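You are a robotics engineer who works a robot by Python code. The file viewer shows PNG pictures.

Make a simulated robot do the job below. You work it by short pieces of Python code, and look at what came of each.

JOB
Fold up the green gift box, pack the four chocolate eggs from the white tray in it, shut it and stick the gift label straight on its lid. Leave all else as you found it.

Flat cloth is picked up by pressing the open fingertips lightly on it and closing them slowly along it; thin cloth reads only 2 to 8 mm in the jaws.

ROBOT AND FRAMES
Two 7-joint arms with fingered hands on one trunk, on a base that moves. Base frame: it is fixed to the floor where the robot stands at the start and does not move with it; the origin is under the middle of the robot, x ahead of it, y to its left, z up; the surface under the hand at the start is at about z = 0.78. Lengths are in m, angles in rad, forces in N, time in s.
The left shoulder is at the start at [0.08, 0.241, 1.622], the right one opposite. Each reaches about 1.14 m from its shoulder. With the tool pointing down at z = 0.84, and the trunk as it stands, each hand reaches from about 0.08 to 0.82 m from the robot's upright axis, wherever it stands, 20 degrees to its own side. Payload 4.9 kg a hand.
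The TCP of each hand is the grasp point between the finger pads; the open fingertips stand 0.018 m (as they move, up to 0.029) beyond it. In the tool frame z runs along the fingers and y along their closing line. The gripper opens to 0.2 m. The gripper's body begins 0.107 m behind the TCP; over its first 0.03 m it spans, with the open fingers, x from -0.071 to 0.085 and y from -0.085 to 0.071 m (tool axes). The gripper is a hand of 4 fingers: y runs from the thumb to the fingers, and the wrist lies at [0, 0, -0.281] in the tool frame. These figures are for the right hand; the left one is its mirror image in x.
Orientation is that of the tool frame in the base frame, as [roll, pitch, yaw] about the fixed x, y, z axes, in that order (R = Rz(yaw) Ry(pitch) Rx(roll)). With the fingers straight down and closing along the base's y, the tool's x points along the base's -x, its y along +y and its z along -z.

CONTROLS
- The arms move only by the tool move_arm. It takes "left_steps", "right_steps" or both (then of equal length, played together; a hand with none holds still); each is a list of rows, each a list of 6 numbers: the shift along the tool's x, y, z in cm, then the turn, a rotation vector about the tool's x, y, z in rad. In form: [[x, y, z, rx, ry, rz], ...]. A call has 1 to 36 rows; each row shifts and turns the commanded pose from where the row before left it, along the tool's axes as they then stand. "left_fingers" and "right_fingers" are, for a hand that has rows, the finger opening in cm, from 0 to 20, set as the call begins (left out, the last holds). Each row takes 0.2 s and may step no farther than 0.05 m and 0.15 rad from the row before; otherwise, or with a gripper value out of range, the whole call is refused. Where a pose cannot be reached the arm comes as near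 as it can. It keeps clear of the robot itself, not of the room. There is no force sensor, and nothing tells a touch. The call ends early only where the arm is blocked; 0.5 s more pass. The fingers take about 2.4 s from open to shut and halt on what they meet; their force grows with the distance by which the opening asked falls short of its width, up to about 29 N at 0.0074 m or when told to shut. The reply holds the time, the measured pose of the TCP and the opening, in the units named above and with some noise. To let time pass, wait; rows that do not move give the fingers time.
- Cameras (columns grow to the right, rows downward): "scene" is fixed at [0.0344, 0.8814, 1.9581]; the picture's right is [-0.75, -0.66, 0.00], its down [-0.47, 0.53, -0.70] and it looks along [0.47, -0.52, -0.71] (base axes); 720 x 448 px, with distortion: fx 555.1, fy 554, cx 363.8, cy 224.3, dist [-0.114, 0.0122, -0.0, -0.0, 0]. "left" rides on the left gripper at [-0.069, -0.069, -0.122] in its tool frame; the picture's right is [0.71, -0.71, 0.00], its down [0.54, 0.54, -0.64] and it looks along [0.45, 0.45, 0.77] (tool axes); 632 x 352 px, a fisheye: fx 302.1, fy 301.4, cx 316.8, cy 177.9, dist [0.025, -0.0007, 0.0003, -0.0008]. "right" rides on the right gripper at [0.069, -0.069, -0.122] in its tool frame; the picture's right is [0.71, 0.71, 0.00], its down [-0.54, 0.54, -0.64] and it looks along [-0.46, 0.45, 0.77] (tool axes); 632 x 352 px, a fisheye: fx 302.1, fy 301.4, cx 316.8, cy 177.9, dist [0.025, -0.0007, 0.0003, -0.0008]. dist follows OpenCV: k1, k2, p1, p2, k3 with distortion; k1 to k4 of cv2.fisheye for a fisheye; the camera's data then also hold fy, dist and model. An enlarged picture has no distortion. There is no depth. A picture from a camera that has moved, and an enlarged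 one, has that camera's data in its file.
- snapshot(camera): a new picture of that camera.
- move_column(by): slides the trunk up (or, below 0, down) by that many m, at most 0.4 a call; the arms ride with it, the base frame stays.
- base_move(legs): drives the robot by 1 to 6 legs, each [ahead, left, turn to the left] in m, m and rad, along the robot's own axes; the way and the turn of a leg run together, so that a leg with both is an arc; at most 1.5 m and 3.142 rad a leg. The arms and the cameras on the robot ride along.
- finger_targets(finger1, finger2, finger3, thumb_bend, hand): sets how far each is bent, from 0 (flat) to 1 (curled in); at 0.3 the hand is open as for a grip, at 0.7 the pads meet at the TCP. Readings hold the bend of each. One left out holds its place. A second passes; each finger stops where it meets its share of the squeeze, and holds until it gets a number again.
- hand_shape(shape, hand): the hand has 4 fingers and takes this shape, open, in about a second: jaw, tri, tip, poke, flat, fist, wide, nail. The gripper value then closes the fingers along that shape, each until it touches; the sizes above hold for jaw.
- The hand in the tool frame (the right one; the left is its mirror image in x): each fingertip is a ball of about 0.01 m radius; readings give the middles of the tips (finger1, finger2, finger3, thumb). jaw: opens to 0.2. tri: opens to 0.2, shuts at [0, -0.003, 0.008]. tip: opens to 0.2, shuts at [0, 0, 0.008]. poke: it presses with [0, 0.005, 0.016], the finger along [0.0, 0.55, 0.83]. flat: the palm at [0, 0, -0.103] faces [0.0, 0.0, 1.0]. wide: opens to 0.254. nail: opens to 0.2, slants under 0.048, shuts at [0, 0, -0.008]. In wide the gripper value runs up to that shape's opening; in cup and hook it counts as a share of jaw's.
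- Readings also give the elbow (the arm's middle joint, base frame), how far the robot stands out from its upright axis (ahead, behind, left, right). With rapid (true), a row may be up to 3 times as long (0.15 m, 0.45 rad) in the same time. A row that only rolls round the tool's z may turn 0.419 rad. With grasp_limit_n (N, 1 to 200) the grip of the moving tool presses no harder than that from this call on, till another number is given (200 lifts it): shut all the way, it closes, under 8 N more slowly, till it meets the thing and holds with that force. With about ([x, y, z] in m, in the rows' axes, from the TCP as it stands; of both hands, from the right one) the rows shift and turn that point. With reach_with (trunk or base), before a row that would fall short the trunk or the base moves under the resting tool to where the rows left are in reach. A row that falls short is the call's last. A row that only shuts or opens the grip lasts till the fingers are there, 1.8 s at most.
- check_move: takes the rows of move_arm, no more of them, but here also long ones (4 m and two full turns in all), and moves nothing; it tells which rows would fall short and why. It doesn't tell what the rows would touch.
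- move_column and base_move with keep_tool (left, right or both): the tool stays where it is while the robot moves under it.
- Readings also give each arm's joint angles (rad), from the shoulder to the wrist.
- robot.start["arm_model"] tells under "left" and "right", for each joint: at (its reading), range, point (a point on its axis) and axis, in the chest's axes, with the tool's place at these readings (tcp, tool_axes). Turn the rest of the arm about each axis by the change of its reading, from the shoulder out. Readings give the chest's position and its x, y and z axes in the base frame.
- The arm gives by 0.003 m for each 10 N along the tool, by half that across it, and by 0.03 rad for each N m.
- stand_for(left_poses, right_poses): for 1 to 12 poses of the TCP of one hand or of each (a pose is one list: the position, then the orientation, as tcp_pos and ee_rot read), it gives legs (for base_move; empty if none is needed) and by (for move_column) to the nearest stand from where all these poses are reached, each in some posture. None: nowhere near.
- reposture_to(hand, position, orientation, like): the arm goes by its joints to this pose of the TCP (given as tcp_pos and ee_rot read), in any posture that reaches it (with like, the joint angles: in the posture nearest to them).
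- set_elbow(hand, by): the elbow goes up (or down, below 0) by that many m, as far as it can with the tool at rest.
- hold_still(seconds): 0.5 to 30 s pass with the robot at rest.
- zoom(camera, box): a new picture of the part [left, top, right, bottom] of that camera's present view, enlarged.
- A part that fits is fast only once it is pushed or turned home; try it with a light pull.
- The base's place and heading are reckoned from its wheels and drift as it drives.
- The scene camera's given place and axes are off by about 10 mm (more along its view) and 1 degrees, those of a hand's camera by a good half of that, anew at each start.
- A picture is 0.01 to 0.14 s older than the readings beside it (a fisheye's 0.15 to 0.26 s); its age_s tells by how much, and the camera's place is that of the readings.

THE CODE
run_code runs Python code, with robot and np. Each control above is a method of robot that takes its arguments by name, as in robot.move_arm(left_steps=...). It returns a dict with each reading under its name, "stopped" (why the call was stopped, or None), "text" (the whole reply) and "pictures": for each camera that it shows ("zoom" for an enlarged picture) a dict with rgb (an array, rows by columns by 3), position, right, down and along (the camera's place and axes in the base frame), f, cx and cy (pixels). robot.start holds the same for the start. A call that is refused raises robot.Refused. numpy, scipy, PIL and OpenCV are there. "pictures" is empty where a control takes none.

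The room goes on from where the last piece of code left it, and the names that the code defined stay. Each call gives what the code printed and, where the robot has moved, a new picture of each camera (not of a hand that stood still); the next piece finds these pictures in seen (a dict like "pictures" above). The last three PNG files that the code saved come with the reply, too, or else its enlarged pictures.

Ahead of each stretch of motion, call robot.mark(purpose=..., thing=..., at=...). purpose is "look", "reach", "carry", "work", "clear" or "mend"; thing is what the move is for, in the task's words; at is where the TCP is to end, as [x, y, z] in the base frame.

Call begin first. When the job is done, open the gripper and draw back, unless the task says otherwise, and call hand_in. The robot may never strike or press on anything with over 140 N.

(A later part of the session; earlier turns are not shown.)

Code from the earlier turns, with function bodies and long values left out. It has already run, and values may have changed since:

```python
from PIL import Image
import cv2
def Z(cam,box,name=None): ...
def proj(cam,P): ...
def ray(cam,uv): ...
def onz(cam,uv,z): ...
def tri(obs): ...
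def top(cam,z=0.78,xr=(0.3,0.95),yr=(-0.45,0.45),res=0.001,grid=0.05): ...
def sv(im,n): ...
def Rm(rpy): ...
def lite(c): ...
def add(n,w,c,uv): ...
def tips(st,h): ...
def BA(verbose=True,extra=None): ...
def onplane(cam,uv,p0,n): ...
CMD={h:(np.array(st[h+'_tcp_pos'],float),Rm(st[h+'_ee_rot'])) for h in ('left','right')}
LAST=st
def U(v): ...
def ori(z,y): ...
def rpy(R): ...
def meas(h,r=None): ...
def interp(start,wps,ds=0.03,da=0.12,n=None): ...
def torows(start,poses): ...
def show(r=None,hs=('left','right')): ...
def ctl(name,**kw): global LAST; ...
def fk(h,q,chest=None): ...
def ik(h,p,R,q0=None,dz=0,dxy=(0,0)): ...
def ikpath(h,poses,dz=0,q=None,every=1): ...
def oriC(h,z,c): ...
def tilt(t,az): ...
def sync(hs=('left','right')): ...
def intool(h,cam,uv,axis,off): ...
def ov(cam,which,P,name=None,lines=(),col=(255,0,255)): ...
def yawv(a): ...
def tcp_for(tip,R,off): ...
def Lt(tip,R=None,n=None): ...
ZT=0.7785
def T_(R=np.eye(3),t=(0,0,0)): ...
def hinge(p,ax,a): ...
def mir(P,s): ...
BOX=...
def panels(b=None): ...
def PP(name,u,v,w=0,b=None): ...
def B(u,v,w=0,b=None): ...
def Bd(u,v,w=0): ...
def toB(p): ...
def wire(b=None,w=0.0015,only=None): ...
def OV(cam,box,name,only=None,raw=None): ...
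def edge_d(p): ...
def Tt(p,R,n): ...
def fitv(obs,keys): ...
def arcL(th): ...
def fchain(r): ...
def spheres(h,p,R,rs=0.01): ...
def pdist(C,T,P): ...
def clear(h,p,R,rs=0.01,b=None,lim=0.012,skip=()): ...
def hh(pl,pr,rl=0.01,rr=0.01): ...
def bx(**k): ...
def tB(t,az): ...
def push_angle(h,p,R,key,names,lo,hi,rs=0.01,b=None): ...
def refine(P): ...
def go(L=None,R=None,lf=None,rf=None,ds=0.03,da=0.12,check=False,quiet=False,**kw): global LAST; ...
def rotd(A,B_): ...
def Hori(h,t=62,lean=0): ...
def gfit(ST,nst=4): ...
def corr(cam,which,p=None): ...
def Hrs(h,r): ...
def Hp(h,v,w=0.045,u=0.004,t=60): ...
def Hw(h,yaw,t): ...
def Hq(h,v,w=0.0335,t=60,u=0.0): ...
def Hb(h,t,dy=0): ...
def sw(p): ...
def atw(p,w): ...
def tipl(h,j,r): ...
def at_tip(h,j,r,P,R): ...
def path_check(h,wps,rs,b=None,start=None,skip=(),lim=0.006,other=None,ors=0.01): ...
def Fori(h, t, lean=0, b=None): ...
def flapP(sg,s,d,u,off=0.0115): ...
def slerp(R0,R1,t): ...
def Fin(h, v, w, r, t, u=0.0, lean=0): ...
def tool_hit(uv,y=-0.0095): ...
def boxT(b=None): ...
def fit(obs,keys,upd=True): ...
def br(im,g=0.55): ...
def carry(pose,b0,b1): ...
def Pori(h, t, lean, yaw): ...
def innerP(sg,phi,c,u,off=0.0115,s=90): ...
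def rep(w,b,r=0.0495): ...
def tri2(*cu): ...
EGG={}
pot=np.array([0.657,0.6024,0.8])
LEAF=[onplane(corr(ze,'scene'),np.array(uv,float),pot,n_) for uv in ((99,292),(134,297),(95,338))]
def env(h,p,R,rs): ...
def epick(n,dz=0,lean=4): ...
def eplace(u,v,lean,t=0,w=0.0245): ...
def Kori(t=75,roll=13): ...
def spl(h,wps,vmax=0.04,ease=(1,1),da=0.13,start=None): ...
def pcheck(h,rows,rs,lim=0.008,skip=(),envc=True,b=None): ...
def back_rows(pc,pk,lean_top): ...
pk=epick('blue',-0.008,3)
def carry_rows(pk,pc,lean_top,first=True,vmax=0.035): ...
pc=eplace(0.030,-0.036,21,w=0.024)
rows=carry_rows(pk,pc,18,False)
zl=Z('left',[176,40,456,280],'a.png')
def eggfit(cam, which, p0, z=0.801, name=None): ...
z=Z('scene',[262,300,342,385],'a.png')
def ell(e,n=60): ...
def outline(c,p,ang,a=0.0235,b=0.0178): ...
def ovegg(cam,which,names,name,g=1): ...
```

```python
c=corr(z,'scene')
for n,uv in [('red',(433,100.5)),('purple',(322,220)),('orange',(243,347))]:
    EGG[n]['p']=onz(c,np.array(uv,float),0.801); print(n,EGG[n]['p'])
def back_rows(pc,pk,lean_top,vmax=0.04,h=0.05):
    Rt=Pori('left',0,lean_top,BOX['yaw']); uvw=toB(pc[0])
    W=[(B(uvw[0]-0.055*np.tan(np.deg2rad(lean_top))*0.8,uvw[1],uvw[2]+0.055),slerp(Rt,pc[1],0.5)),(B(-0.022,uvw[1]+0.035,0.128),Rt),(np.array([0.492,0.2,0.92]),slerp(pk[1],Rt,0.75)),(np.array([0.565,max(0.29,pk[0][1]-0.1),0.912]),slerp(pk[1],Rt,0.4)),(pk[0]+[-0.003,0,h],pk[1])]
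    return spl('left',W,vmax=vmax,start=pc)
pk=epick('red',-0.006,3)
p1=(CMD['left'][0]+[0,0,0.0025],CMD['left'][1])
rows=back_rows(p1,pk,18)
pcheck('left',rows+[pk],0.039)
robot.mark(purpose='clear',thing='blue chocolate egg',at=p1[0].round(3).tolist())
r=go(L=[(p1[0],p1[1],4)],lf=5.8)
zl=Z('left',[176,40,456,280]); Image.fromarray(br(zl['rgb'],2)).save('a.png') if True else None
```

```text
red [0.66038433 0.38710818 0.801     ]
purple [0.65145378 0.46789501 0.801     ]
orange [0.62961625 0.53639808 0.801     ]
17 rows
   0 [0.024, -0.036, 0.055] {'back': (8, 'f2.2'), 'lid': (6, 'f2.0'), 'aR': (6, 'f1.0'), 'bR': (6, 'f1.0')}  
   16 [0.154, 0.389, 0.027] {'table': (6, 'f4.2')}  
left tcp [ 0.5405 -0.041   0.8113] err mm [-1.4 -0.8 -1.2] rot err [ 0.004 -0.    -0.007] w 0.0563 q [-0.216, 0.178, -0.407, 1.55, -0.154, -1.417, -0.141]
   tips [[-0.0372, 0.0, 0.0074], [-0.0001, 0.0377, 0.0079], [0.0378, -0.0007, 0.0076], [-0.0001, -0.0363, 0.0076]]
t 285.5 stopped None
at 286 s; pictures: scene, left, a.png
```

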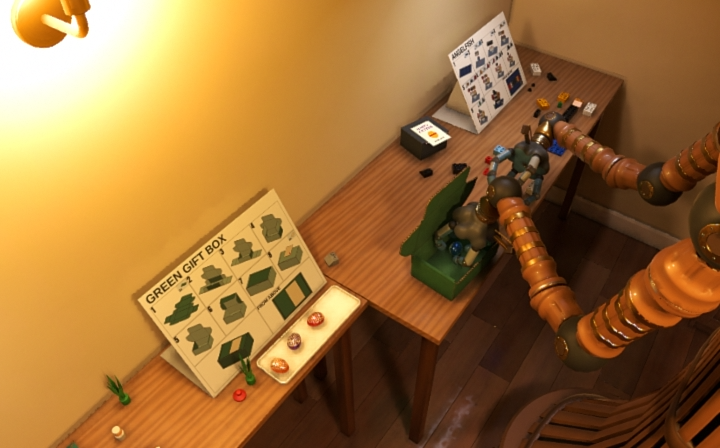

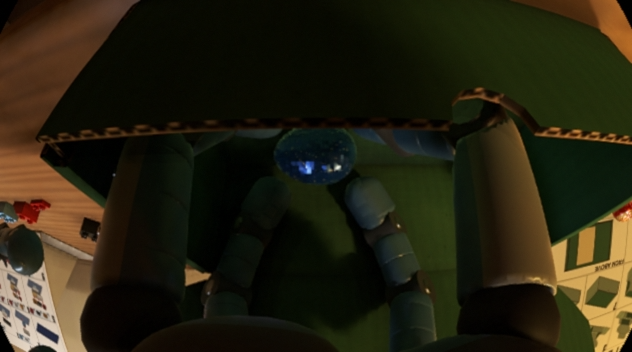

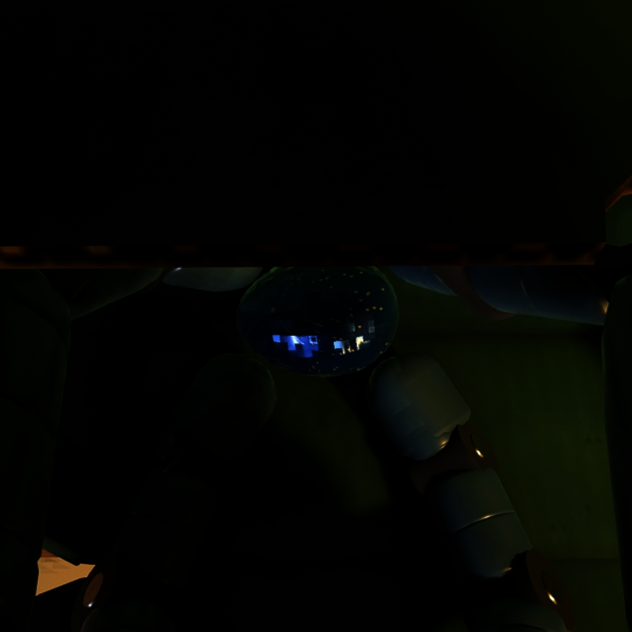

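```python
robot.mark(purpose='reach',thing='red chocolate egg',at=pk[0].round(3).tolist())
r=go(L=rows,lf=5.7)
zl=Z('left',[216,20,416,220]); ovegg(zl,'left',['red'],'a.png')
zb=Z('scene',[390,160,510,310]); Image.fromarray(br(zb['rgb'],0.6)).save('b.png')
```

```text
left tcp [0.6571 0.387  0.8576] err mm [ 0.1 -0.1  2.1] rot err [ 0.006 -0.004 -0.006] w 0.0567 q [0.25, 0.501, -0.047, 1.227, 0.03, -1.667, -0.524]
   tips [[-0.0378, -0.0004, 0.0086], [0.0004, 0.0388, 0.0076], [0.0378, -0.0007, 0.0076], [-0.0001, -0.0378, 0.008]]
t 289.6 stopped None
at 290 s; pictures: scene, left, a.png, b.png
```

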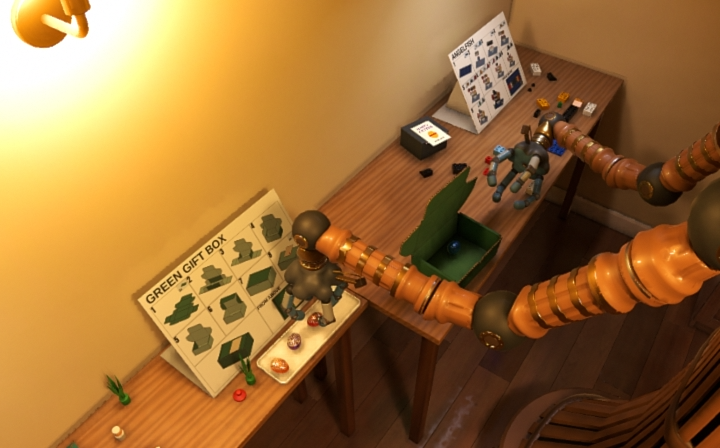

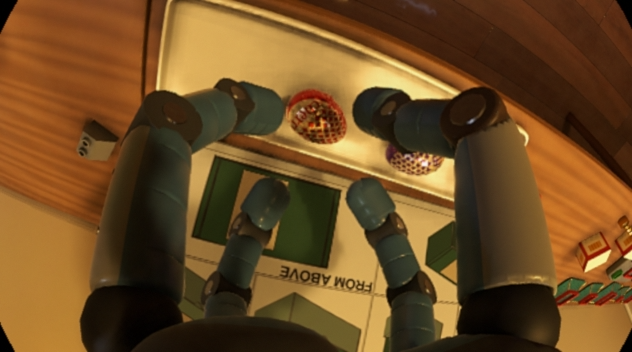

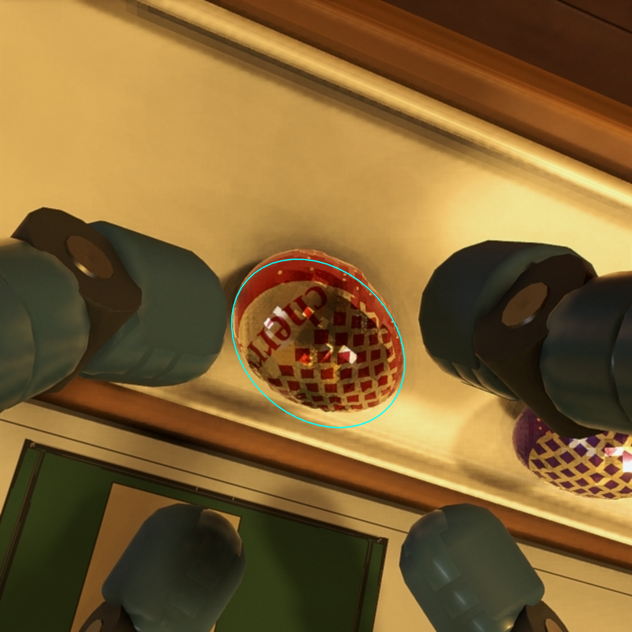

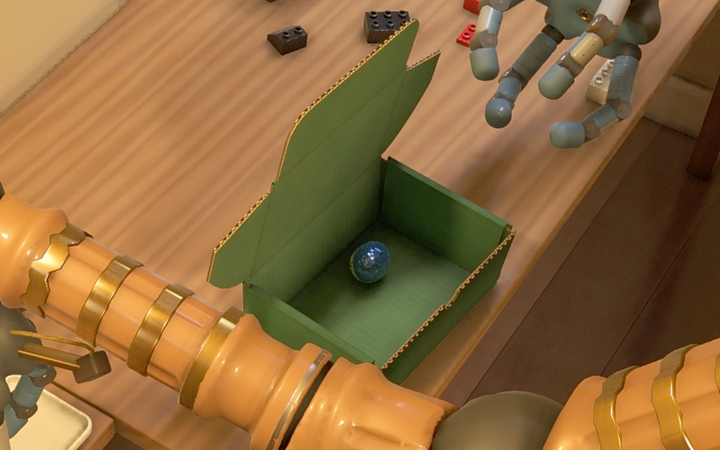

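```python
cl=corr(zl,'left'); pl=onz(cl,np.array([318.,331]),0.801); print(pl,EGG['red']['p'])
EGG['red']['p']=0.7*pl+0.3*EGG['red']['p']
pk=epick('red',-0.0078,3)
def down(pk): 
    return [(pk[0]+[-0.001,0,0.03],pk[1],1),(pk[0]+[0,0,0.012],pk[1],1),(pk[0]+[0,0,0.003],pk[1],1),(pk[0],pk[1],1)]
r=go(L=down(pk))
print([np.round(t,4) for t in tips(LAST,'left')])
T=np.array(tips(LAST,'left'))
if T[:,2].mean()<0.7995:
    r=go(L=[(CMD['left'][0],CMD['left'][1],1)],lf=0,grasp_limit_n=9)
    print([np.round(t,4) for t in tips(LAST,'left')])
zl=Z('left',[226,70,406,230],'a.png')
```

```text
[0.65689835 0.38505448 0.801     ] [0.66038433 0.38710818 0.801     ]
left tcp [0.659  0.3859 0.8068] err mm [1.5 0.2 3.1] rot err [ 0.007 -0.005 -0.006] w 0.0567 q [0.248, 0.503, -0.047, 1.094, 0.03, -1.536, -0.525]
   tips [[-0.0378, -0.0004, 0.0086], [-0.0017, 0.0386, 0.0074], [0.0378, -0.0007, 0.0076], [-0.0001, -0.0378, 0.008]]
t 290.8 stopped None
[array([0.6472, 0.3502, 0.7973]), array([0.6955, 0.3722, 0.8014]), array([0.6707, 0.422 , 0.8001]), array([0.6236, 0.3978, 0.7968])]
left tcp [0.6593 0.3855 0.8058] err mm [ 1.8 -0.2  2.1] rot err [ 0.008 -0.001 -0.006] w 0.0407 q [0.246, 0.504, -0.049, 1.091, 0.028, -1.536, -0.525]
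   tips [[-0.0322, 0.0008, 0.0074], [-0.0001, 0.0314, 0.0074], [0.0324, 0.0002, 0.009], [0.0001, -0.029, 0.0077]]
t 291.5 stopped None
[array([0.6503, 0.3547, 0.7977]), array([0.6894, 0.3756, 0.7999]), array([0.6702, 0.4163, 0.7976]), array([0.6323, 0.3948, 0.7967])]
at 292 s; pictures: scene, left, a.png
```

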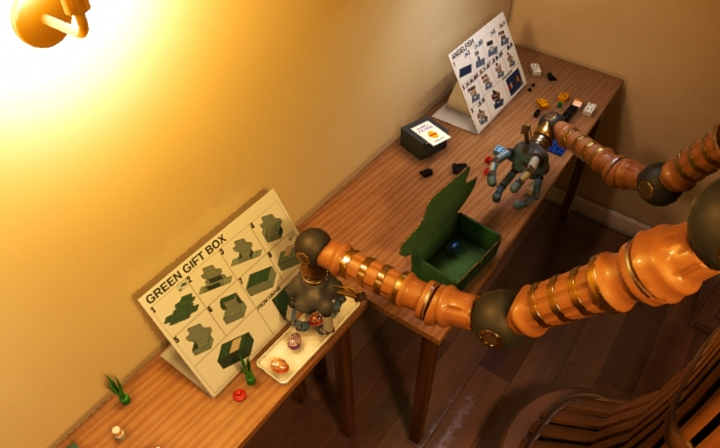

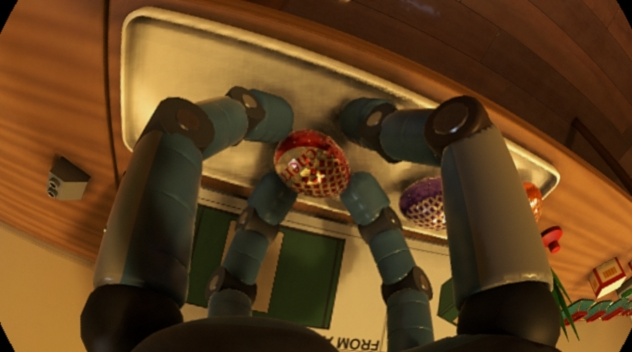

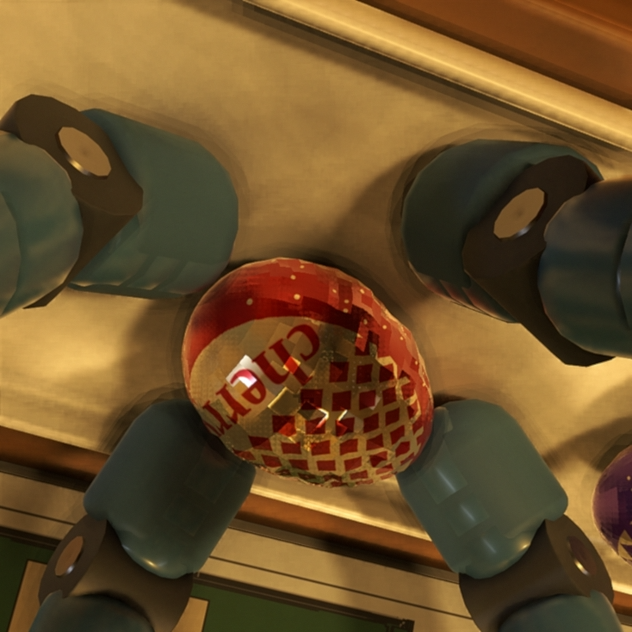

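```python
pc=eplace(0.028,0.036,21,w=0.026)
robot.mark(purpose='carry',thing='red chocolate egg',at=pc[0].round(3).tolist())
rows=[(CMD['left'][0],CMD['left'][1],2)]+spl('left',[(pk[0]+[-0.004,0,0.055],pk[1])],vmax=0.025,ease=(1,0))
r=go(L=rows)
zl=Z('left',[226,70,406,250],'a.png')
zb=Z('scene',[390,160,510,310]); ov(zb,'scene',[],'b.png',wire(BOX))
```

```text
left tcp [0.6526 0.385  0.8609] err mm [-0.9 -0.7  2.2] rot err [ 0.009 -0.007 -0.007] w 0.033 q [0.251, 0.487, -0.047, 1.253, 0.028, -1.677, -0.525]
   tips [[-0.0296, -0.0012, 0.0076], [-0.0002, 0.0266, 0.0077], [0.0301, 0.0003, 0.0081], [0.0002, -0.0212, 0.0063]]
t 293.2 stopped None
at 293 s; pictures: scene, left, a.png, b.png
```

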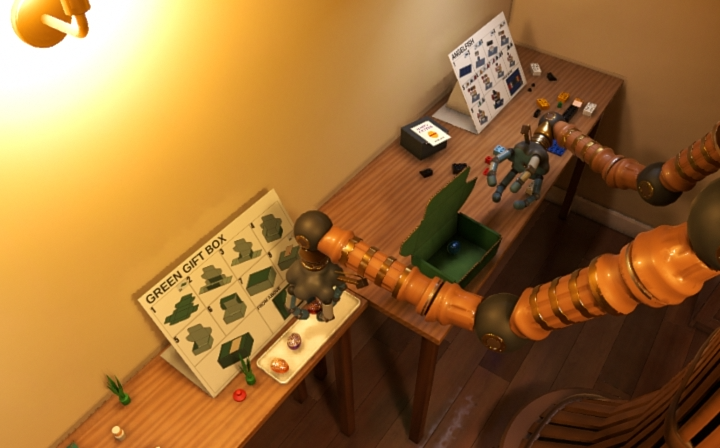

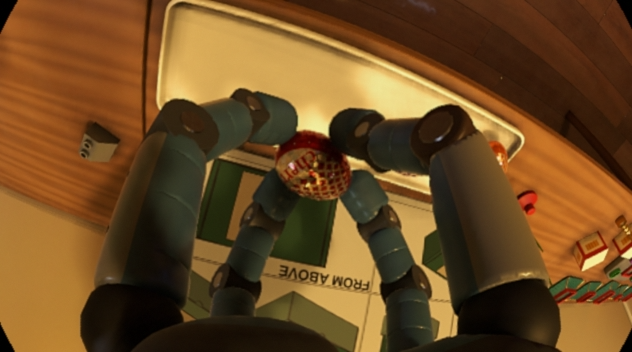

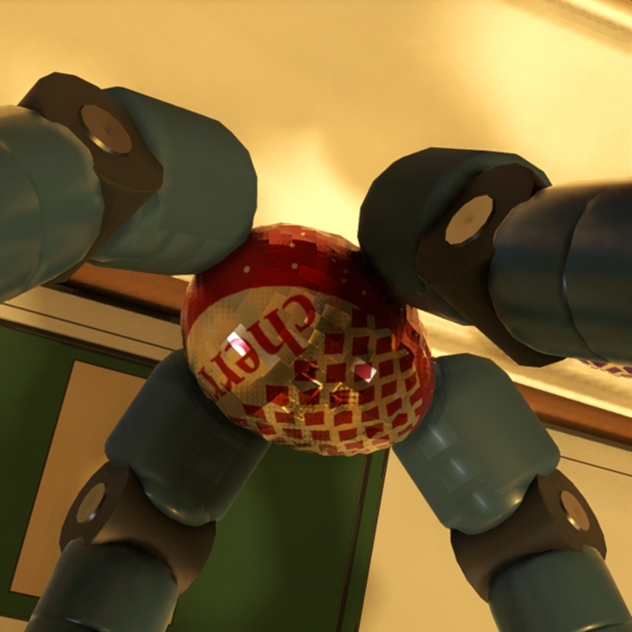

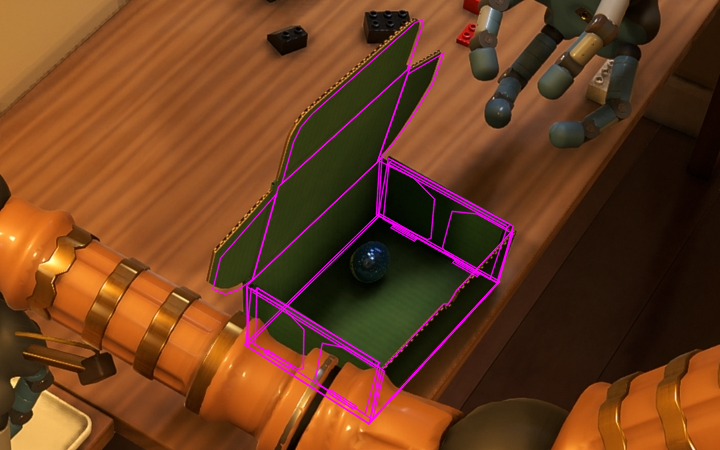

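```python
print('blue in box',toB(onz(corr(zb,'scene'),np.array([370.,262]),ZT+0.0205)))
pc=eplace(0.027,0.036,21,w=0.026)
rows=carry_rows(pk,pc,18,False)
pcheck('left',rows,0.03); pcheck('left',rows[-1:],0.038)
r=go(L=rows)
zl=Z('left',[176,40,456,280]); Image.fromarray(br(zl['rgb'],0.6)).save('a.png')
```

```text
blue in box [ 0.03055753 -0.03498054  0.0205    ]
17 rows
   16 [0.024, 0.036, 0.033] {'base': (4, 'f1.2'), 'table': (7, 'f1.2')}  
1 rows
   0 [0.024, 0.036, 0.033] {'base': (2, 'f1.2'), 'back': (6, 'f3.2'), 'bL': (6, 'f4.0'), 'table': (5, 'f1.2')}  
left tcp [0.5353 0.0302 0.8107] err mm [-2.1 -1.5 -1.3] rot err [ 0.009 -0.003 -0.002] w 0.0331 q [-0.101, 0.084, -0.374, 1.656, -0.154, -1.408, -0.288]
   tips [[-0.0287, -0.0001, 0.0078], [-0.0004, 0.0268, 0.008], [0.0301, 0.0003, 0.0081], [-0.0001, -0.021, 0.0071]]
t 296.9 stopped None
at 297 s; pictures: scene, left, a.png
```

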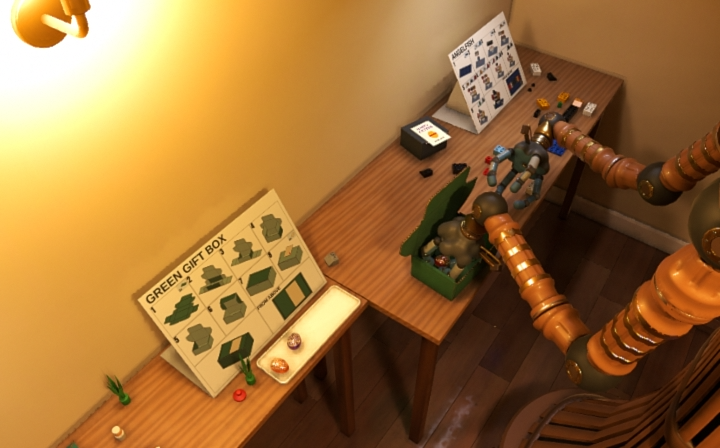

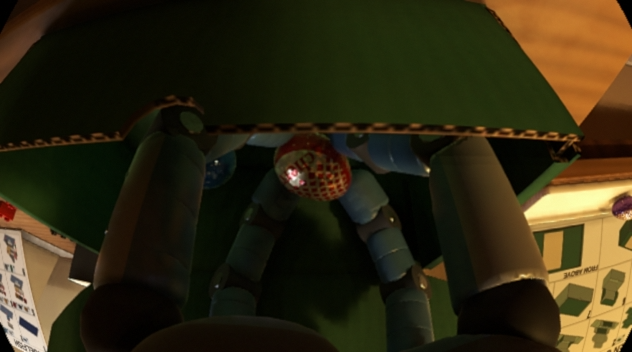

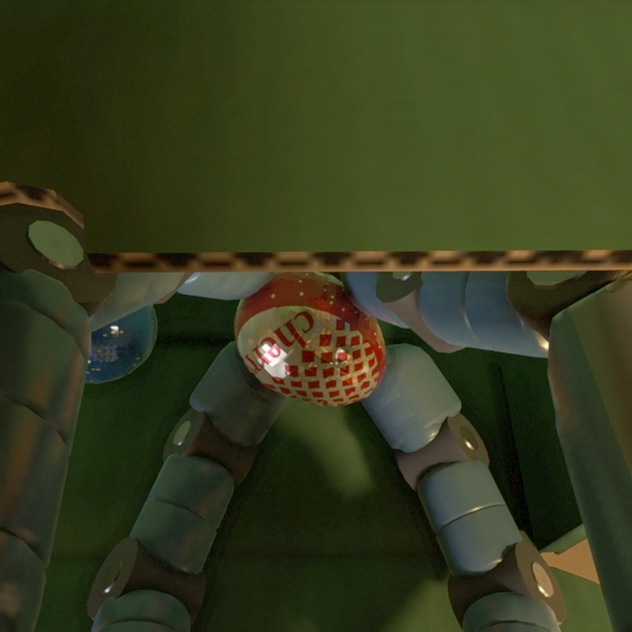

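```python
EGG['purple']['p']=EGG['purple']['p']+[-0.0024,-0.0012,0]; EGG['orange']['p']=EGG['orange']['p']+[-0.0024,-0.0012,0]
pk=epick('purple',-0.0085,3)
p1=CMD['left']
robot.mark(purpose='clear',thing='red chocolate egg',at=p1[0].round(3).tolist())
r=go(L=[(p1[0],p1[1],2)],lf=5.7,quiet=True)
print(LAST['left_grip_width'])
rows=back_rows(p1,pk,18)
pcheck('left',rows+[pk],0.039)
robot.mark(purpose='reach',thing='purple chocolate egg',at=pk[0].round(3).tolist())
r=go(L=rows)
zl=Z('left',[216,20,416,220]); ovegg(zl,'left',['purple'],'a.png')
zb=Z('scene',[390,160,510,310]); Image.fromarray(br(zb['rgb'],0.6)).save('b.png')
```

```text
0.059
17 rows
   0 [0.021, 0.036, 0.054] {'aL': (6, 'f4.0'), 'bL': (6, 'f4.0')}  
   16 [0.144, 0.469, 0.024] {'table': (4, 'f1.2')}  
left tcp [0.6464 0.4643 0.8568] err mm [ 0.8 -2.4  3.8] rot err [ 0.006 -0.003 -0.005] w 0.0566 q [0.344, 0.525, -0.009, 1.18, 0.019, -1.649, -1.141]
   tips [[-0.0379, -0.0004, 0.0079], [-0.0002, 0.0376, 0.0079], [0.0388, 0.0002, 0.007], [-0.0001, -0.0387, 0.0079]]
t 302.9 stopped None
at 303 s; pictures: scene, left, a.png, b.png
```

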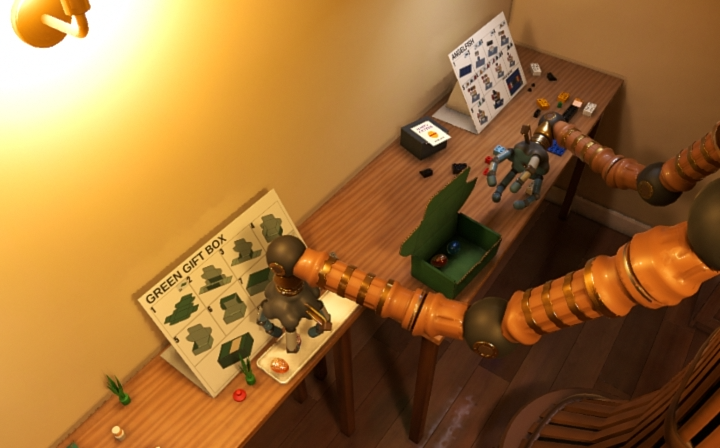

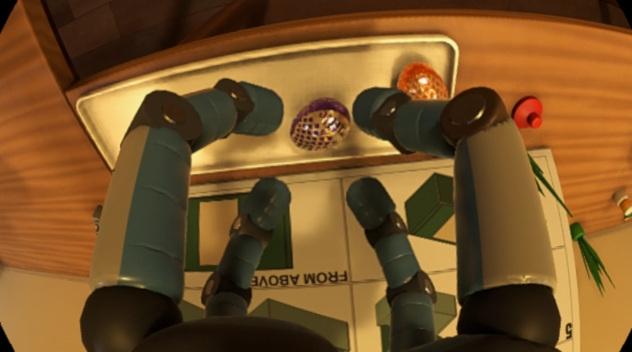

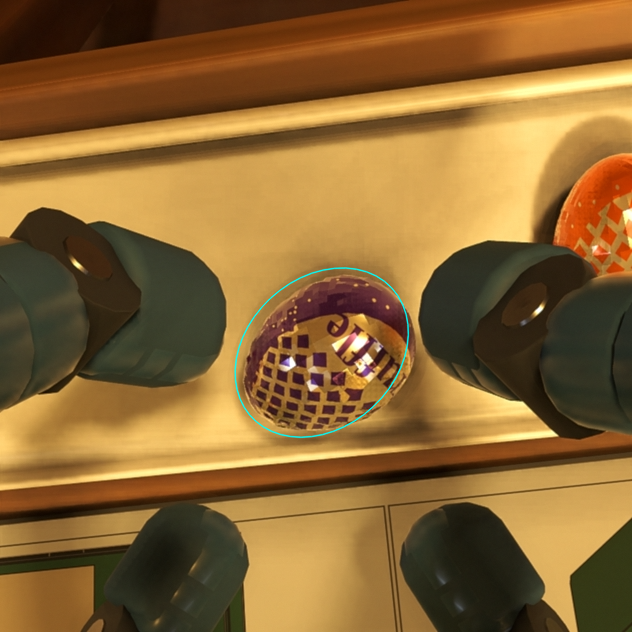

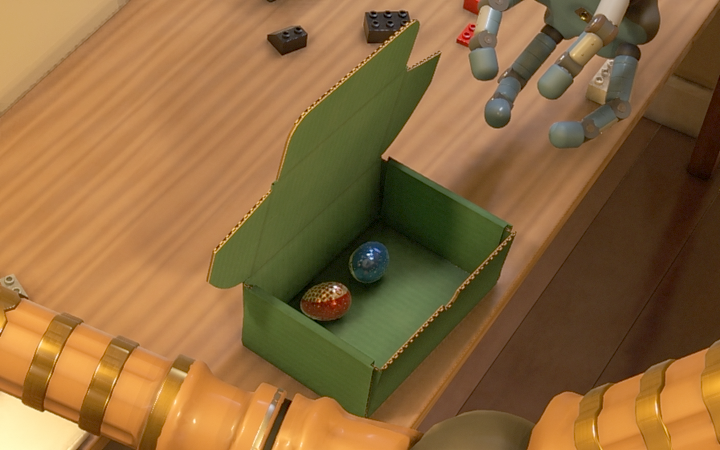

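```python
cl=corr(zl,'left'); pl=onz(cl,np.array([329.,354]),0.801); print(pl,EGG['purple']['p'])
EGG['purple']['p']=pl
pk=epick('purple',-0.0095,3); pk=(pk[0]+[-0.001,0.0015,0],pk[1])
r=go(L=down(pk))
print([np.round(t,4) for t in tips(LAST,'left')])
T=np.array(tips(LAST,'left'))
if T[:,2].mean()<0.7995:
    r=go(L=[(CMD['left'][0],CMD['left'][1],4)],lf=0,grasp_limit_n=9)
    print([np.round(t,4) for t in tips(LAST,'left')])
    pc=eplace(-0.008,-0.036,1,w=0.021)
    robot.mark(purpose='carry',thing='purple chocolate egg',at=pc[0].round(3).tolist())
    r=go(L=spl('left',[(pk[0]+[-0.004,0,0.055],pk[1])],vmax=0.025,ease=(1,0)))
zl=Z('left',[226,70,406,250],'a.png')
```

```text
[0.64894102 0.46897512 0.801     ] [0.64905378 0.46669501 0.801     ]
left tcp [0.6488 0.4697 0.8047] err mm [ 1.3 -0.8  2.7] rot err [ 0.005  0.002 -0.004] w 0.0563 q [0.347, 0.548, -0.009, 1.021, 0.019, -1.513, -1.145]
   tips [[-0.0379, -0.0004, 0.0079], [-0.0002, 0.0376, 0.0079], [0.0388, 0.0002, 0.007], [-0.0001, -0.0387, 0.0079]]
t 303.9 stopped None
[array([0.6216, 0.4438, 0.7953]), array([0.675 , 0.4424, 0.798 ]), array([0.6773, 0.4964, 0.7993]), array([0.6224, 0.4976, 0.7956])]
left tcp [0.6492 0.4705 0.8044] err mm [1.7 0.  2.4] rot err [ 0.004  0.    -0.005] w 0.0386 q [0.347, 0.546, -0.009, 1.021, 0.019, -1.513, -1.145]
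   tips [[-0.025, 0.0004, 0.0086], [0.0004, 0.0333, 0.0088], [0.026, -0.0003, 0.0078], [0.0006, -0.0296, 0.0078]]
t 305.2 stopped None
[array([0.6319, 0.453 , 0.7948]), array([0.6729, 0.4467, 0.7967]), array([0.6682, 0.4887, 0.7976]), array([0.6296, 0.4923, 0.7956])]
left tcp [0.6449 0.4708 0.8603] err mm [1.4 0.3 3.3] rot err [ 0.004 -0.002 -0.005] w 0.0379 q [0.351, 0.529, -0.01, 1.183, 0.019, -1.653, -1.147]
   tips [[-0.0246, 0.0002, 0.0073], [-0.0001, 0.0315, 0.0075], [0.0229, -0.0003, 0.0077], [-0.0004, -0.0285, 0.0078]]
t 306.3 stopped None
at 306 s; pictures: scene, left, a.png
```

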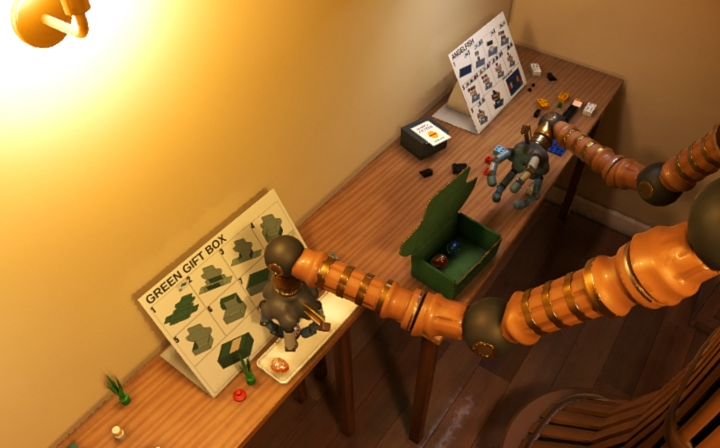

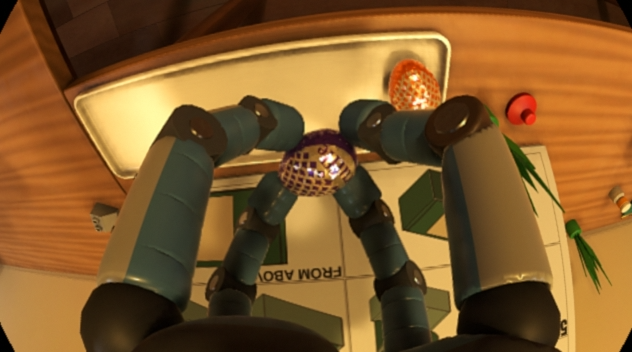

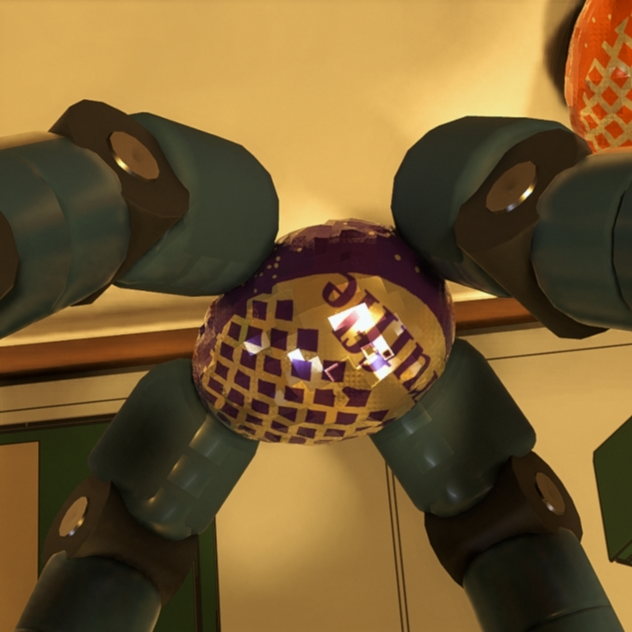

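```python
cb=corr(zb,'scene')
eb=toB(onz(cb,np.array([368.,262]),ZT+0.0205)); er=toB(onz(cb,np.array([326.,301]),ZT+0.0205)); print(eb,er)
for u,lean in [(-0.008,1),(-0.008,3),(-0.011,0),(-0.011,-2)]:
    pc=eplace(u,-0.034,lean,w=0.021)
    print(u,lean,clear('left',pc[0],pc[1],0.035),[round(1000*np.linalg.norm(toB(pc[0]+pc[1]@tipl('left',j,0.035))-eb)) for j in range(4)])
pc=eplace(-0.008,-0.034,1,w=0.021)
rows=carry_rows(pk,pc,8,False); pcheck('left',rows,0.03); go(L=rows,check=True)
```

```text
[ 0.0319796  -0.03376371  0.0205    ] [0.03399698 0.03112817 0.0205    ]
-0.008 1 {'base': (6, 'f1.2'), 'front': (3, 'f1.0'), 'aR': (10, 'f2.0'), 'bR': (9, 'f2.0'), 'table': (9, 'f1.2')} [69, 29, 29, 69]
-0.008 3 {'base': (5, 'f1.2'), 'front': (1, 'f1.0'), 'aR': (9, 'f2.0'), 'bR': (9, 'f1.0'), 'table': (8, 'f1.2')} [69, 29, 29, 69]
-0.011 0 {'base': (7, 'f1.2'), 'front': (1, 'f1.0'), 'aR': (10, 'f1.0'), 'bR': (9, 'f1.0'), 'table': (10, 'f1.2')} [72, 31, 31, 72]
-0.011 -2 {'base': (6, 'f2.2'), 'front': (3, 'f1.0'), 'tuck': (4, 'body'), 'aR': (10, 'f1.0'), 'bR': (9, 'f1.0'), 'table': (9, 'f2.2')} [72, 31, 31, 72]
21 rows
   19 [-0.008, -0.034, 0.037] {'front': (6, 'f1.0')}  
   20 [-0.008, -0.034, 0.029] {'base': (6, 'f1.2'), 'front': (5, 'f1.0')}  
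21 rows; every row is in reach
left fingertips at the last pose, as now bent (base frame): [[0.488, -0.056, 0.799], [0.527, -0.06, 0.799], [0.521, -0.022, 0.799], [0.484, -0.018, 0.798]]
at 306 s; pictures: scene
```

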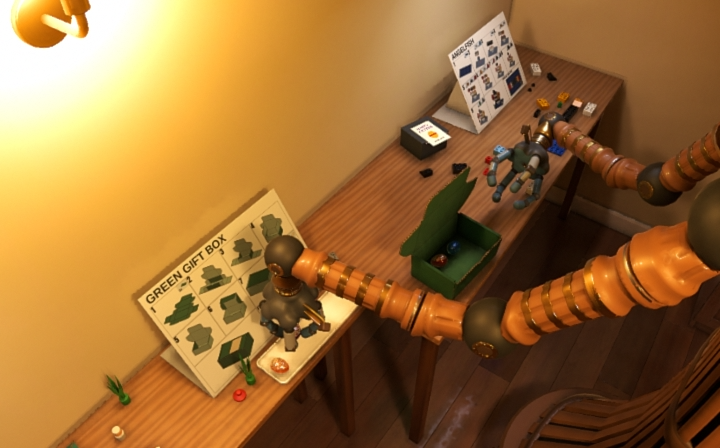

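```python
pc=eplace(-0.0065,-0.034,0.5,w=0.018)
rows=carry_rows(pk,pc,8,False); pcheck('left',rows,0.03)
r=go(L=rows)
zl=Z('left',[176,40,456,280]); Image.fromarray(br(zl['rgb'],0.6)).save('a.png')
z=Z('scene',[255,335,315,395]); ovegg(z,'scene',['orange'],'b.png')
```

```text
21 rows
   19 [-0.007, -0.034, 0.034] {'front': (7, 'f1.0')}  
   20 [-0.007, -0.034, 0.026] {'base': (3, 'f1.2'), 'front': (7, 'f4.0'), 'table': (6, 'f1.2')}  
left tcp [ 0.5043 -0.0389  0.8035] err mm [-3.8  0.  -1. ] rot err [ 0.012 -0.006 -0.005] w 0.0383 q [-0.257, 0.3, -0.325, 1.412, 0.08, -1.688, -0.188]
   tips [[-0.0243, -0.0001, 0.0071], [-0.0001, 0.0315, 0.0075], [0.0229, -0.0003, 0.0077], [-0.0002, -0.0299, 0.0072]]
t 311.6 stopped None
at 312 s; pictures: scene, left, a.png, b.png
```

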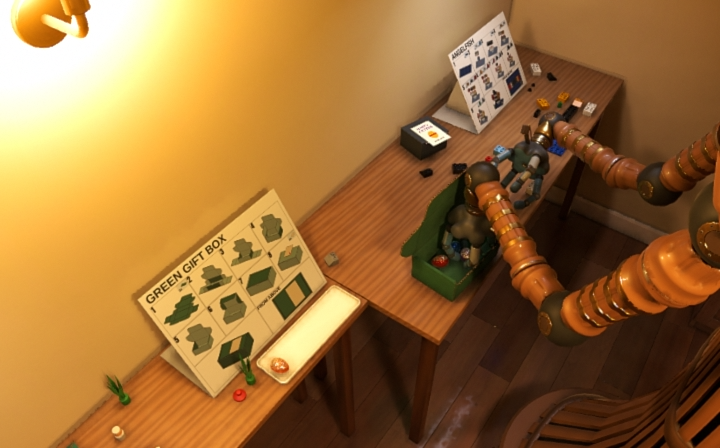

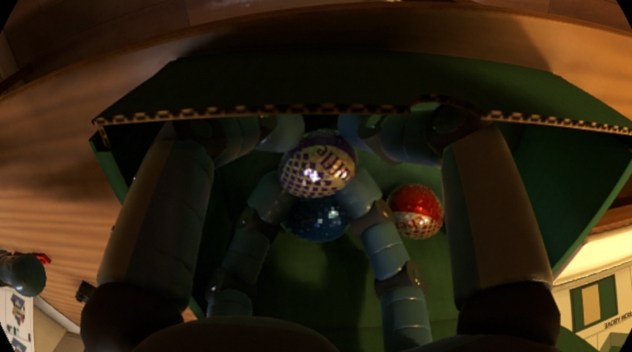

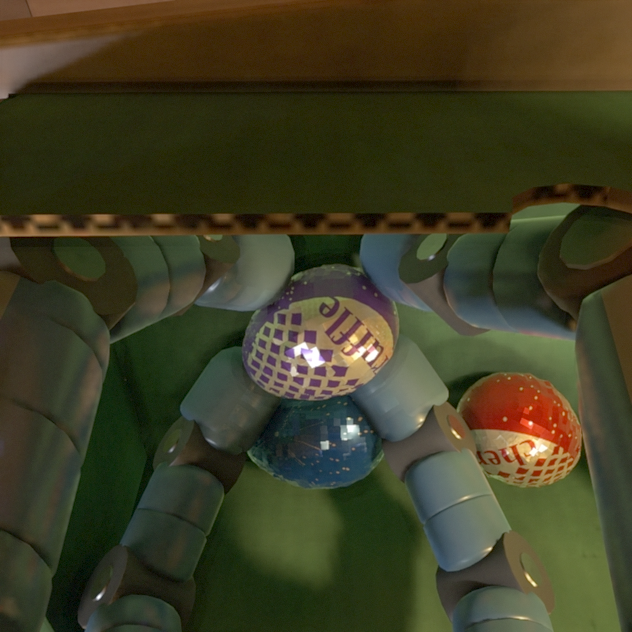

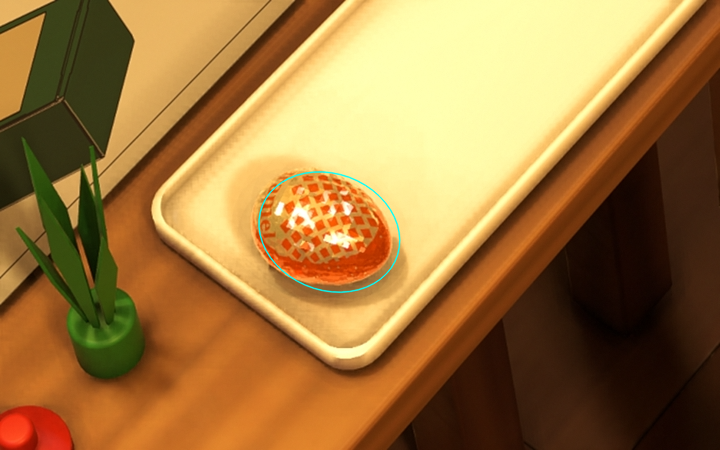

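```python
def epick2(n,zc,t,lean,yaw,dxy=(0,0)):
    R=Pori('left',t,lean,yaw); p=EGG[n]['p'].copy(); p[2]=zc; p[:2]+=dxy; return (p-R@[0,0,0.008],R)
EGG['orange']['p']=onz(corr(z,'scene'),np.array([323.,227]),0.801)+[-0.0024,0.0005,0]; print(EGG['orange']['p'])
pk=epick2('orange',0.7975,-7,0,6,(0.001,0))
print([np.round(pk[0]+pk[1]@tipl('left',j,0.036),4) for j in range(4)])
p1=(CMD['left'][0]+[0.002,0,0.001],CMD['left'][1])
def back_rows(pc,pk,lean_top,vmax=0.04,h=0.05):
    Rt=Pori('left',0,lean_top,BOX['yaw']); uvw=toB(pc[0])
    W=[(B(uvw[0]-0.055*np.tan(np.deg2rad(lean_top))*0.8,uvw[1],uvw[2]+0.055),slerp(Rt,pc[1],0.5)),(B(-0.022,uvw[1]+0.035,0.128),Rt),(np.array([0.492,0.2,0.92]),slerp(pk[1],Rt,0.75)),(np.array([0.565,max(0.29,pk[0][1]-0.1),0.912]),slerp(pk[1],Rt,0.4)),(pk[0]-h*pk[1][:,2],pk[1])]
    return spl('left',W,vmax=vmax,start=pc)
rows=back_rows(p1,pk,8)
pcheck('left',rows+[pk],0.036); print(env('left',pk[0],pk[1],0.036))
go(L=rows+[pk],check=True)
```

```text
[0.62734183 0.53591268 0.801     ]
[array([0.6057, 0.5082, 0.7939]), array([0.6563, 0.5135, 0.7939]), array([0.651 , 0.5638, 0.8001]), array([0.6004, 0.5584, 0.8001])]
20 rows
   18 [0.126, 0.531, 0.077] {} ('card', 72, 'f2.2', 'plant', 14) 
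   19 [0.126, 0.537, 0.027] {'table': (4, 'f1.2')} ('card', 46, 'f2.2', 'plant', 11) 
('card', 46, 'f2.2', 'plant', 11)
21 rows; every row is in reach
left fingertips at the last pose, as now bent (base frame): [[0.614, 0.517, 0.799], [0.653, 0.516, 0.798], [0.644, 0.553, 0.803], [0.607, 0.554, 0.804]]
at 312 s; pictures: scene
```

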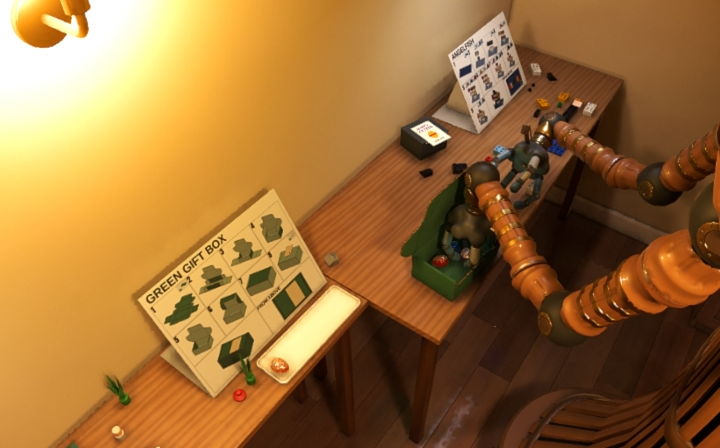

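```python
print(LEAF,pot)
cz=corr(z,'scene')
rim=[onz(cz,np.array(u,float),0.79) for u in [(158,222),(335,357),(368,352),(660,35)]]
print(np.round(rim,4))
def rimd(p):
    # signed distance (inside +) to end rim and front rim centre lines
    o=[]
    for a,b in ((rim[0],rim[1]),(rim[2],rim[3])):
        d=U((b-a)*[1,1,0]); n=np.array([-d[1],d[0],0]); 
        if n@(EGG['orange']['p']-a)<0: n=-n
        o.append((p-a)@n)
    return min(o)
for yaw,t,lean in [(6,-7,0),(6,-9,0),(0,-8,-1),(-10,-6,-4),(-18,-5,-5),(-27,-3.5,-6.5),(-27,-5,-6.5),(-35,-4,-6)]:
    q=epick2('orange',0.7975,t,lean,yaw,(0.001,0))
    T=[q[0]+q[1]@tipl('left',j,0.036) for j in range(4)]
    print(yaw,t,lean,env('left',q[0],q[1],0.036),env('left',q[0]-0.04*q[1][:,2],q[1],0.036)[4],[(round(p[2],4),round(1000*rimd(p)),round(1000*(np.hypot(rimd(p),p[2]-0.7875)-0.0125),1)) for p in T])
```

```text
[array([0.65988839, 0.60854052, 0.91127942]), array([0.65220277, 0.59220142, 0.89403875]), array([0.66415637, 0.61761396, 0.86622414])] [0.657  0.6024 0.8   ]
[[0.6764 0.5663 0.79  ]
 [0.5984 0.5602 0.79  ]
 [0.592  0.5521 0.79  ]
 [0.605  0.4085 0.79  ]]
6 -7 0 ('card', 46, 'f2.2', 'plant', 11) 13 [(np.float64(0.7939), 10, np.float64(-0.9)), (np.float64(0.7939), 51, np.float64(38.9)), (np.float64(0.8001), 1, np.float64(0.1)), (np.float64(0.8001), 2, np.float64(0.3))]
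6 -9 0 ('card', 45, 'f2.2', 'plant', 13) 16 [(np.float64(0.793), 10, np.float64(-1.4)), (np.float64(0.793), 51, np.float64(38.7)), (np.float64(0.801), 1, np.float64(1.0)), (np.float64(0.801), 2, np.float64(1.2))]
0 -8 -1 ('card', 46, 'f3.2', 'plant', 19) 21 [(np.float64(0.7939), 7, np.float64(-3.0)), (np.float64(0.793), 54, np.float64(41.4)), (np.float64(0.8001), 3, np.float64(0.6)), (np.float64(0.801), -1, np.float64(1.0))]
-10 -6 -4 ('card', 42, 'f3.2', 'plant', 28) 31 [(np.float64(0.7961), 3, np.float64(-3.2)), (np.float64(0.7926), 52, np.float64(40.2)), (np.float64(0.7979), 8, np.float64(0.8)), (np.float64(0.8015), -4, np.float64(2.1))]
-18 -5 -5 ('card', 40, 'f3.2', 'plant', 34) 35 [(np.float64(0.797), 1, np.float64(-2.9)), (np.float64(0.7926), 48, np.float64(35.7)), (np.float64(0.797), 13, np.float64(3.5)), (np.float64(0.8015), -7, np.float64(2.9))]
-27 -3.5 -6.5 ('card', 38, 'f3.2', 'plant', 23) 24 [(np.float64(0.7984), 0, np.float64(-1.6)), (np.float64(0.7926), 42, np.float64(30.3)), (np.float64(0.7957), 18, np.float64(7.4)), (np.float64(0.8014), -8, np.float64(3.7))]
-27 -5 -6.5 ('card', 38, 'f3.2', 'plant', 25) 26 [(np.float64(0.7977), 0, np.float64(-2.3)), (np.float64(0.7919), 42, np.float64(30.1)), (np.float64(0.7963), 18, np.float64(7.7)), (np.float64(0.8021), -8, np.float64(4.3))]
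-35 -4 -6 ('card', 38, 'f3.2', 'plant', 18) 18 [(np.float64(0.7979), -1, np.float64(-2.0)), (np.float64(0.7926), 38, np.float64(25.4)), (np.float64(0.7961), 23, np.float64(12.1)), (np.float64(0.8015), -9, np.float64(4.2))]
at 312 s; pictures: none, as the robot has not moved
```

```python
pk=epick2('orange',0.7975,-2.7,-7.5,-27,(0.001,0))
T=[pk[0]+pk[1]@tipl('left',j,0.037) for j in range(4)]; print([(round(p[2],4),round(1000*rimd(p))) for p in T])
rows=back_rows(p1,pk,8)
pcheck('left',rows+[pk],0.037)
txt=robot.check_move(left_steps=torows(CMD['left'],[w[:2] for w in rows]+[pk]))['text']; print(txt)
if 'every row is in reach' in txt:
    robot.mark(purpose='clear',thing='purple chocolate egg',at=p1[0].round(3).tolist())
    r=go(L=[(p1[0],p1[1],2)],lf=5.3,quiet=True); print(LAST['left_grip_width'])
    robot.mark(purpose='reach',thing='orange chocolate egg',at=pk[0].round(3).tolist())
    r=go(L=rows)
    zl=Z('left',[216,20,416,220]); ovegg(zl,'left',['orange'],'a.png')
    zb=Z('scene',[390,160,510,310]); Image.fromarray(br(zb['rgb'],0.6)).save('b.png')
```

```text
[(np.float64(0.7992), -1), (np.float64(0.7924), 43), (np.float64(0.7949), 18), (np.float64(0.8017), -9)]
20 rows
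   19 [0.126, 0.537, 0.027] {'table': (3, 'f2.2')}  
every row is in reach
left fingertips at the last pose, as now bent (base frame): [[0.607, 0.528, 0.802], [0.639, 0.506, 0.796], [0.652, 0.543, 0.799], [0.621, 0.563, 0.805]]
0.0431
left tcp [0.6353 0.5281 0.8562] err mm [ 1.5 -1.9  1.3] rot err [ 0.005 -0.005 -0.002] w 0.0545 q [0.438, 0.648, -0.134, 0.979, -0.047, -1.667, -1.595]
   tips [[-0.0366, 0.0003, 0.008], [0.0, 0.0362, 0.0079], [0.0362, -0.0003, 0.0079], [0.0003, -0.0355, 0.0084]]
t 317.3 stopped None
at 317 s; pictures: scene, left, a.png, b.png
```

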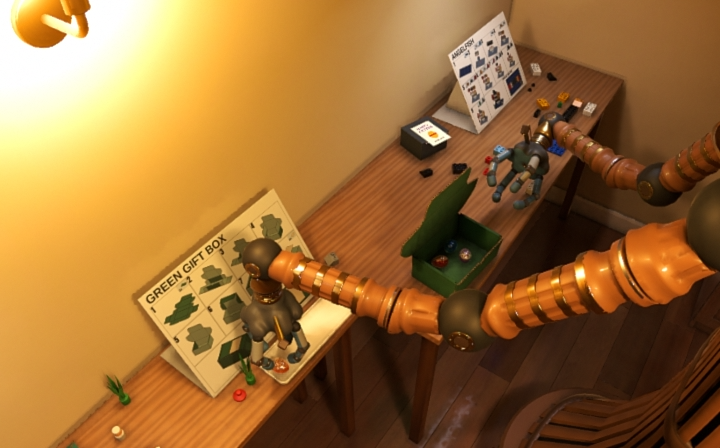

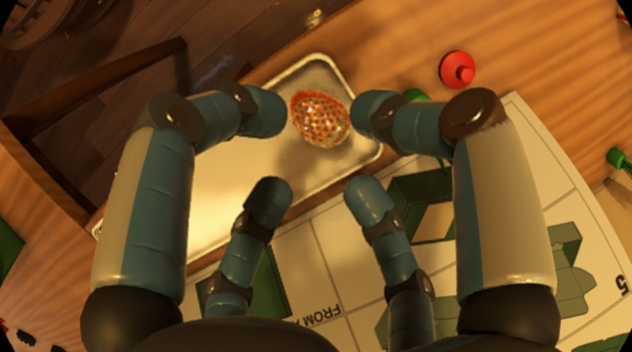

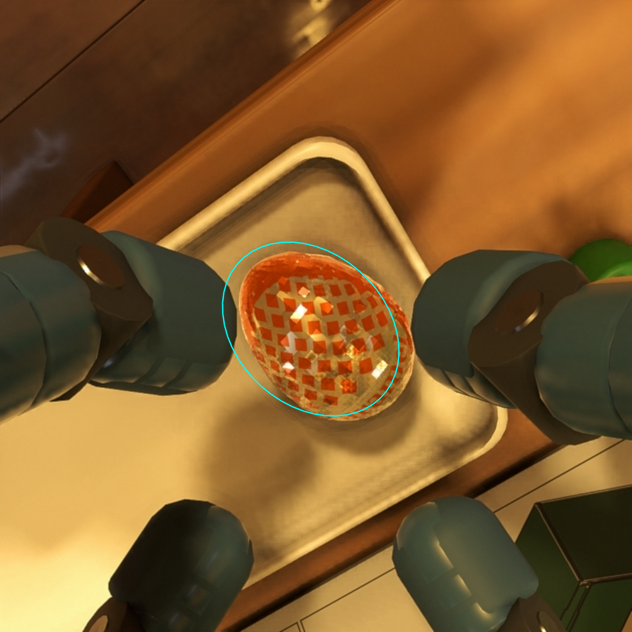

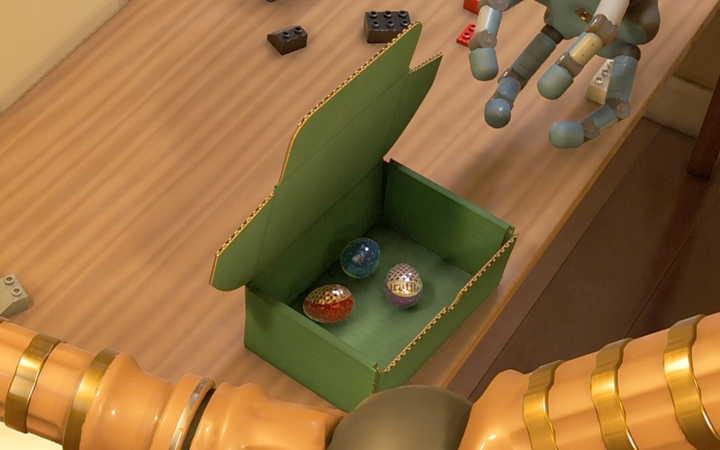

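```python
cl=corr(zl,'left'); pl=onz(cl,np.array([326.,336]),0.801); print(pl,EGG['orange']['p'])
EGG['orange']['p']=0.8*pl+0.2*EGG['orange']['p']
pk=epick2('orange',0.7955,-2.7,-7.5,-27,(-0.0005,0.001))
ax=pk[1][:,2]
r=go(L=[(pk[0]-ax*d,pk[1],1) for d in (0.03,0.013,0.004,0)])
print([np.round(t,4) for t in tips(LAST,'left')])
zl=Z('left',[226,70,406,250]); ovegg(zl,'left',['orange'],'a.png')
```

```text
[0.63006985 0.5383272  0.801     ] [0.62734183 0.53591268 0.801     ]
left tcp [0.6328 0.5369 0.8073] err mm [ 3.  -1.1  3.9] rot err [ 0.003 -0.006 -0.002] w 0.0543 q [0.442, 0.667, -0.134, 0.826, -0.044, -1.532, -1.595]
   tips [[-0.0347, -0.0002, 0.0075], [0.0, 0.0362, 0.0079], [0.0362, -0.0003, 0.0079], [0.0003, -0.0355, 0.0084]]
t 318.5 stopped None
[array([0.5991, 0.5272, 0.8017]), array([0.6429, 0.5035, 0.7949]), array([0.6664, 0.5491, 0.7976]), array([0.6217, 0.5714, 0.8034])]
at 318 s; pictures: scene, left, a.png
```

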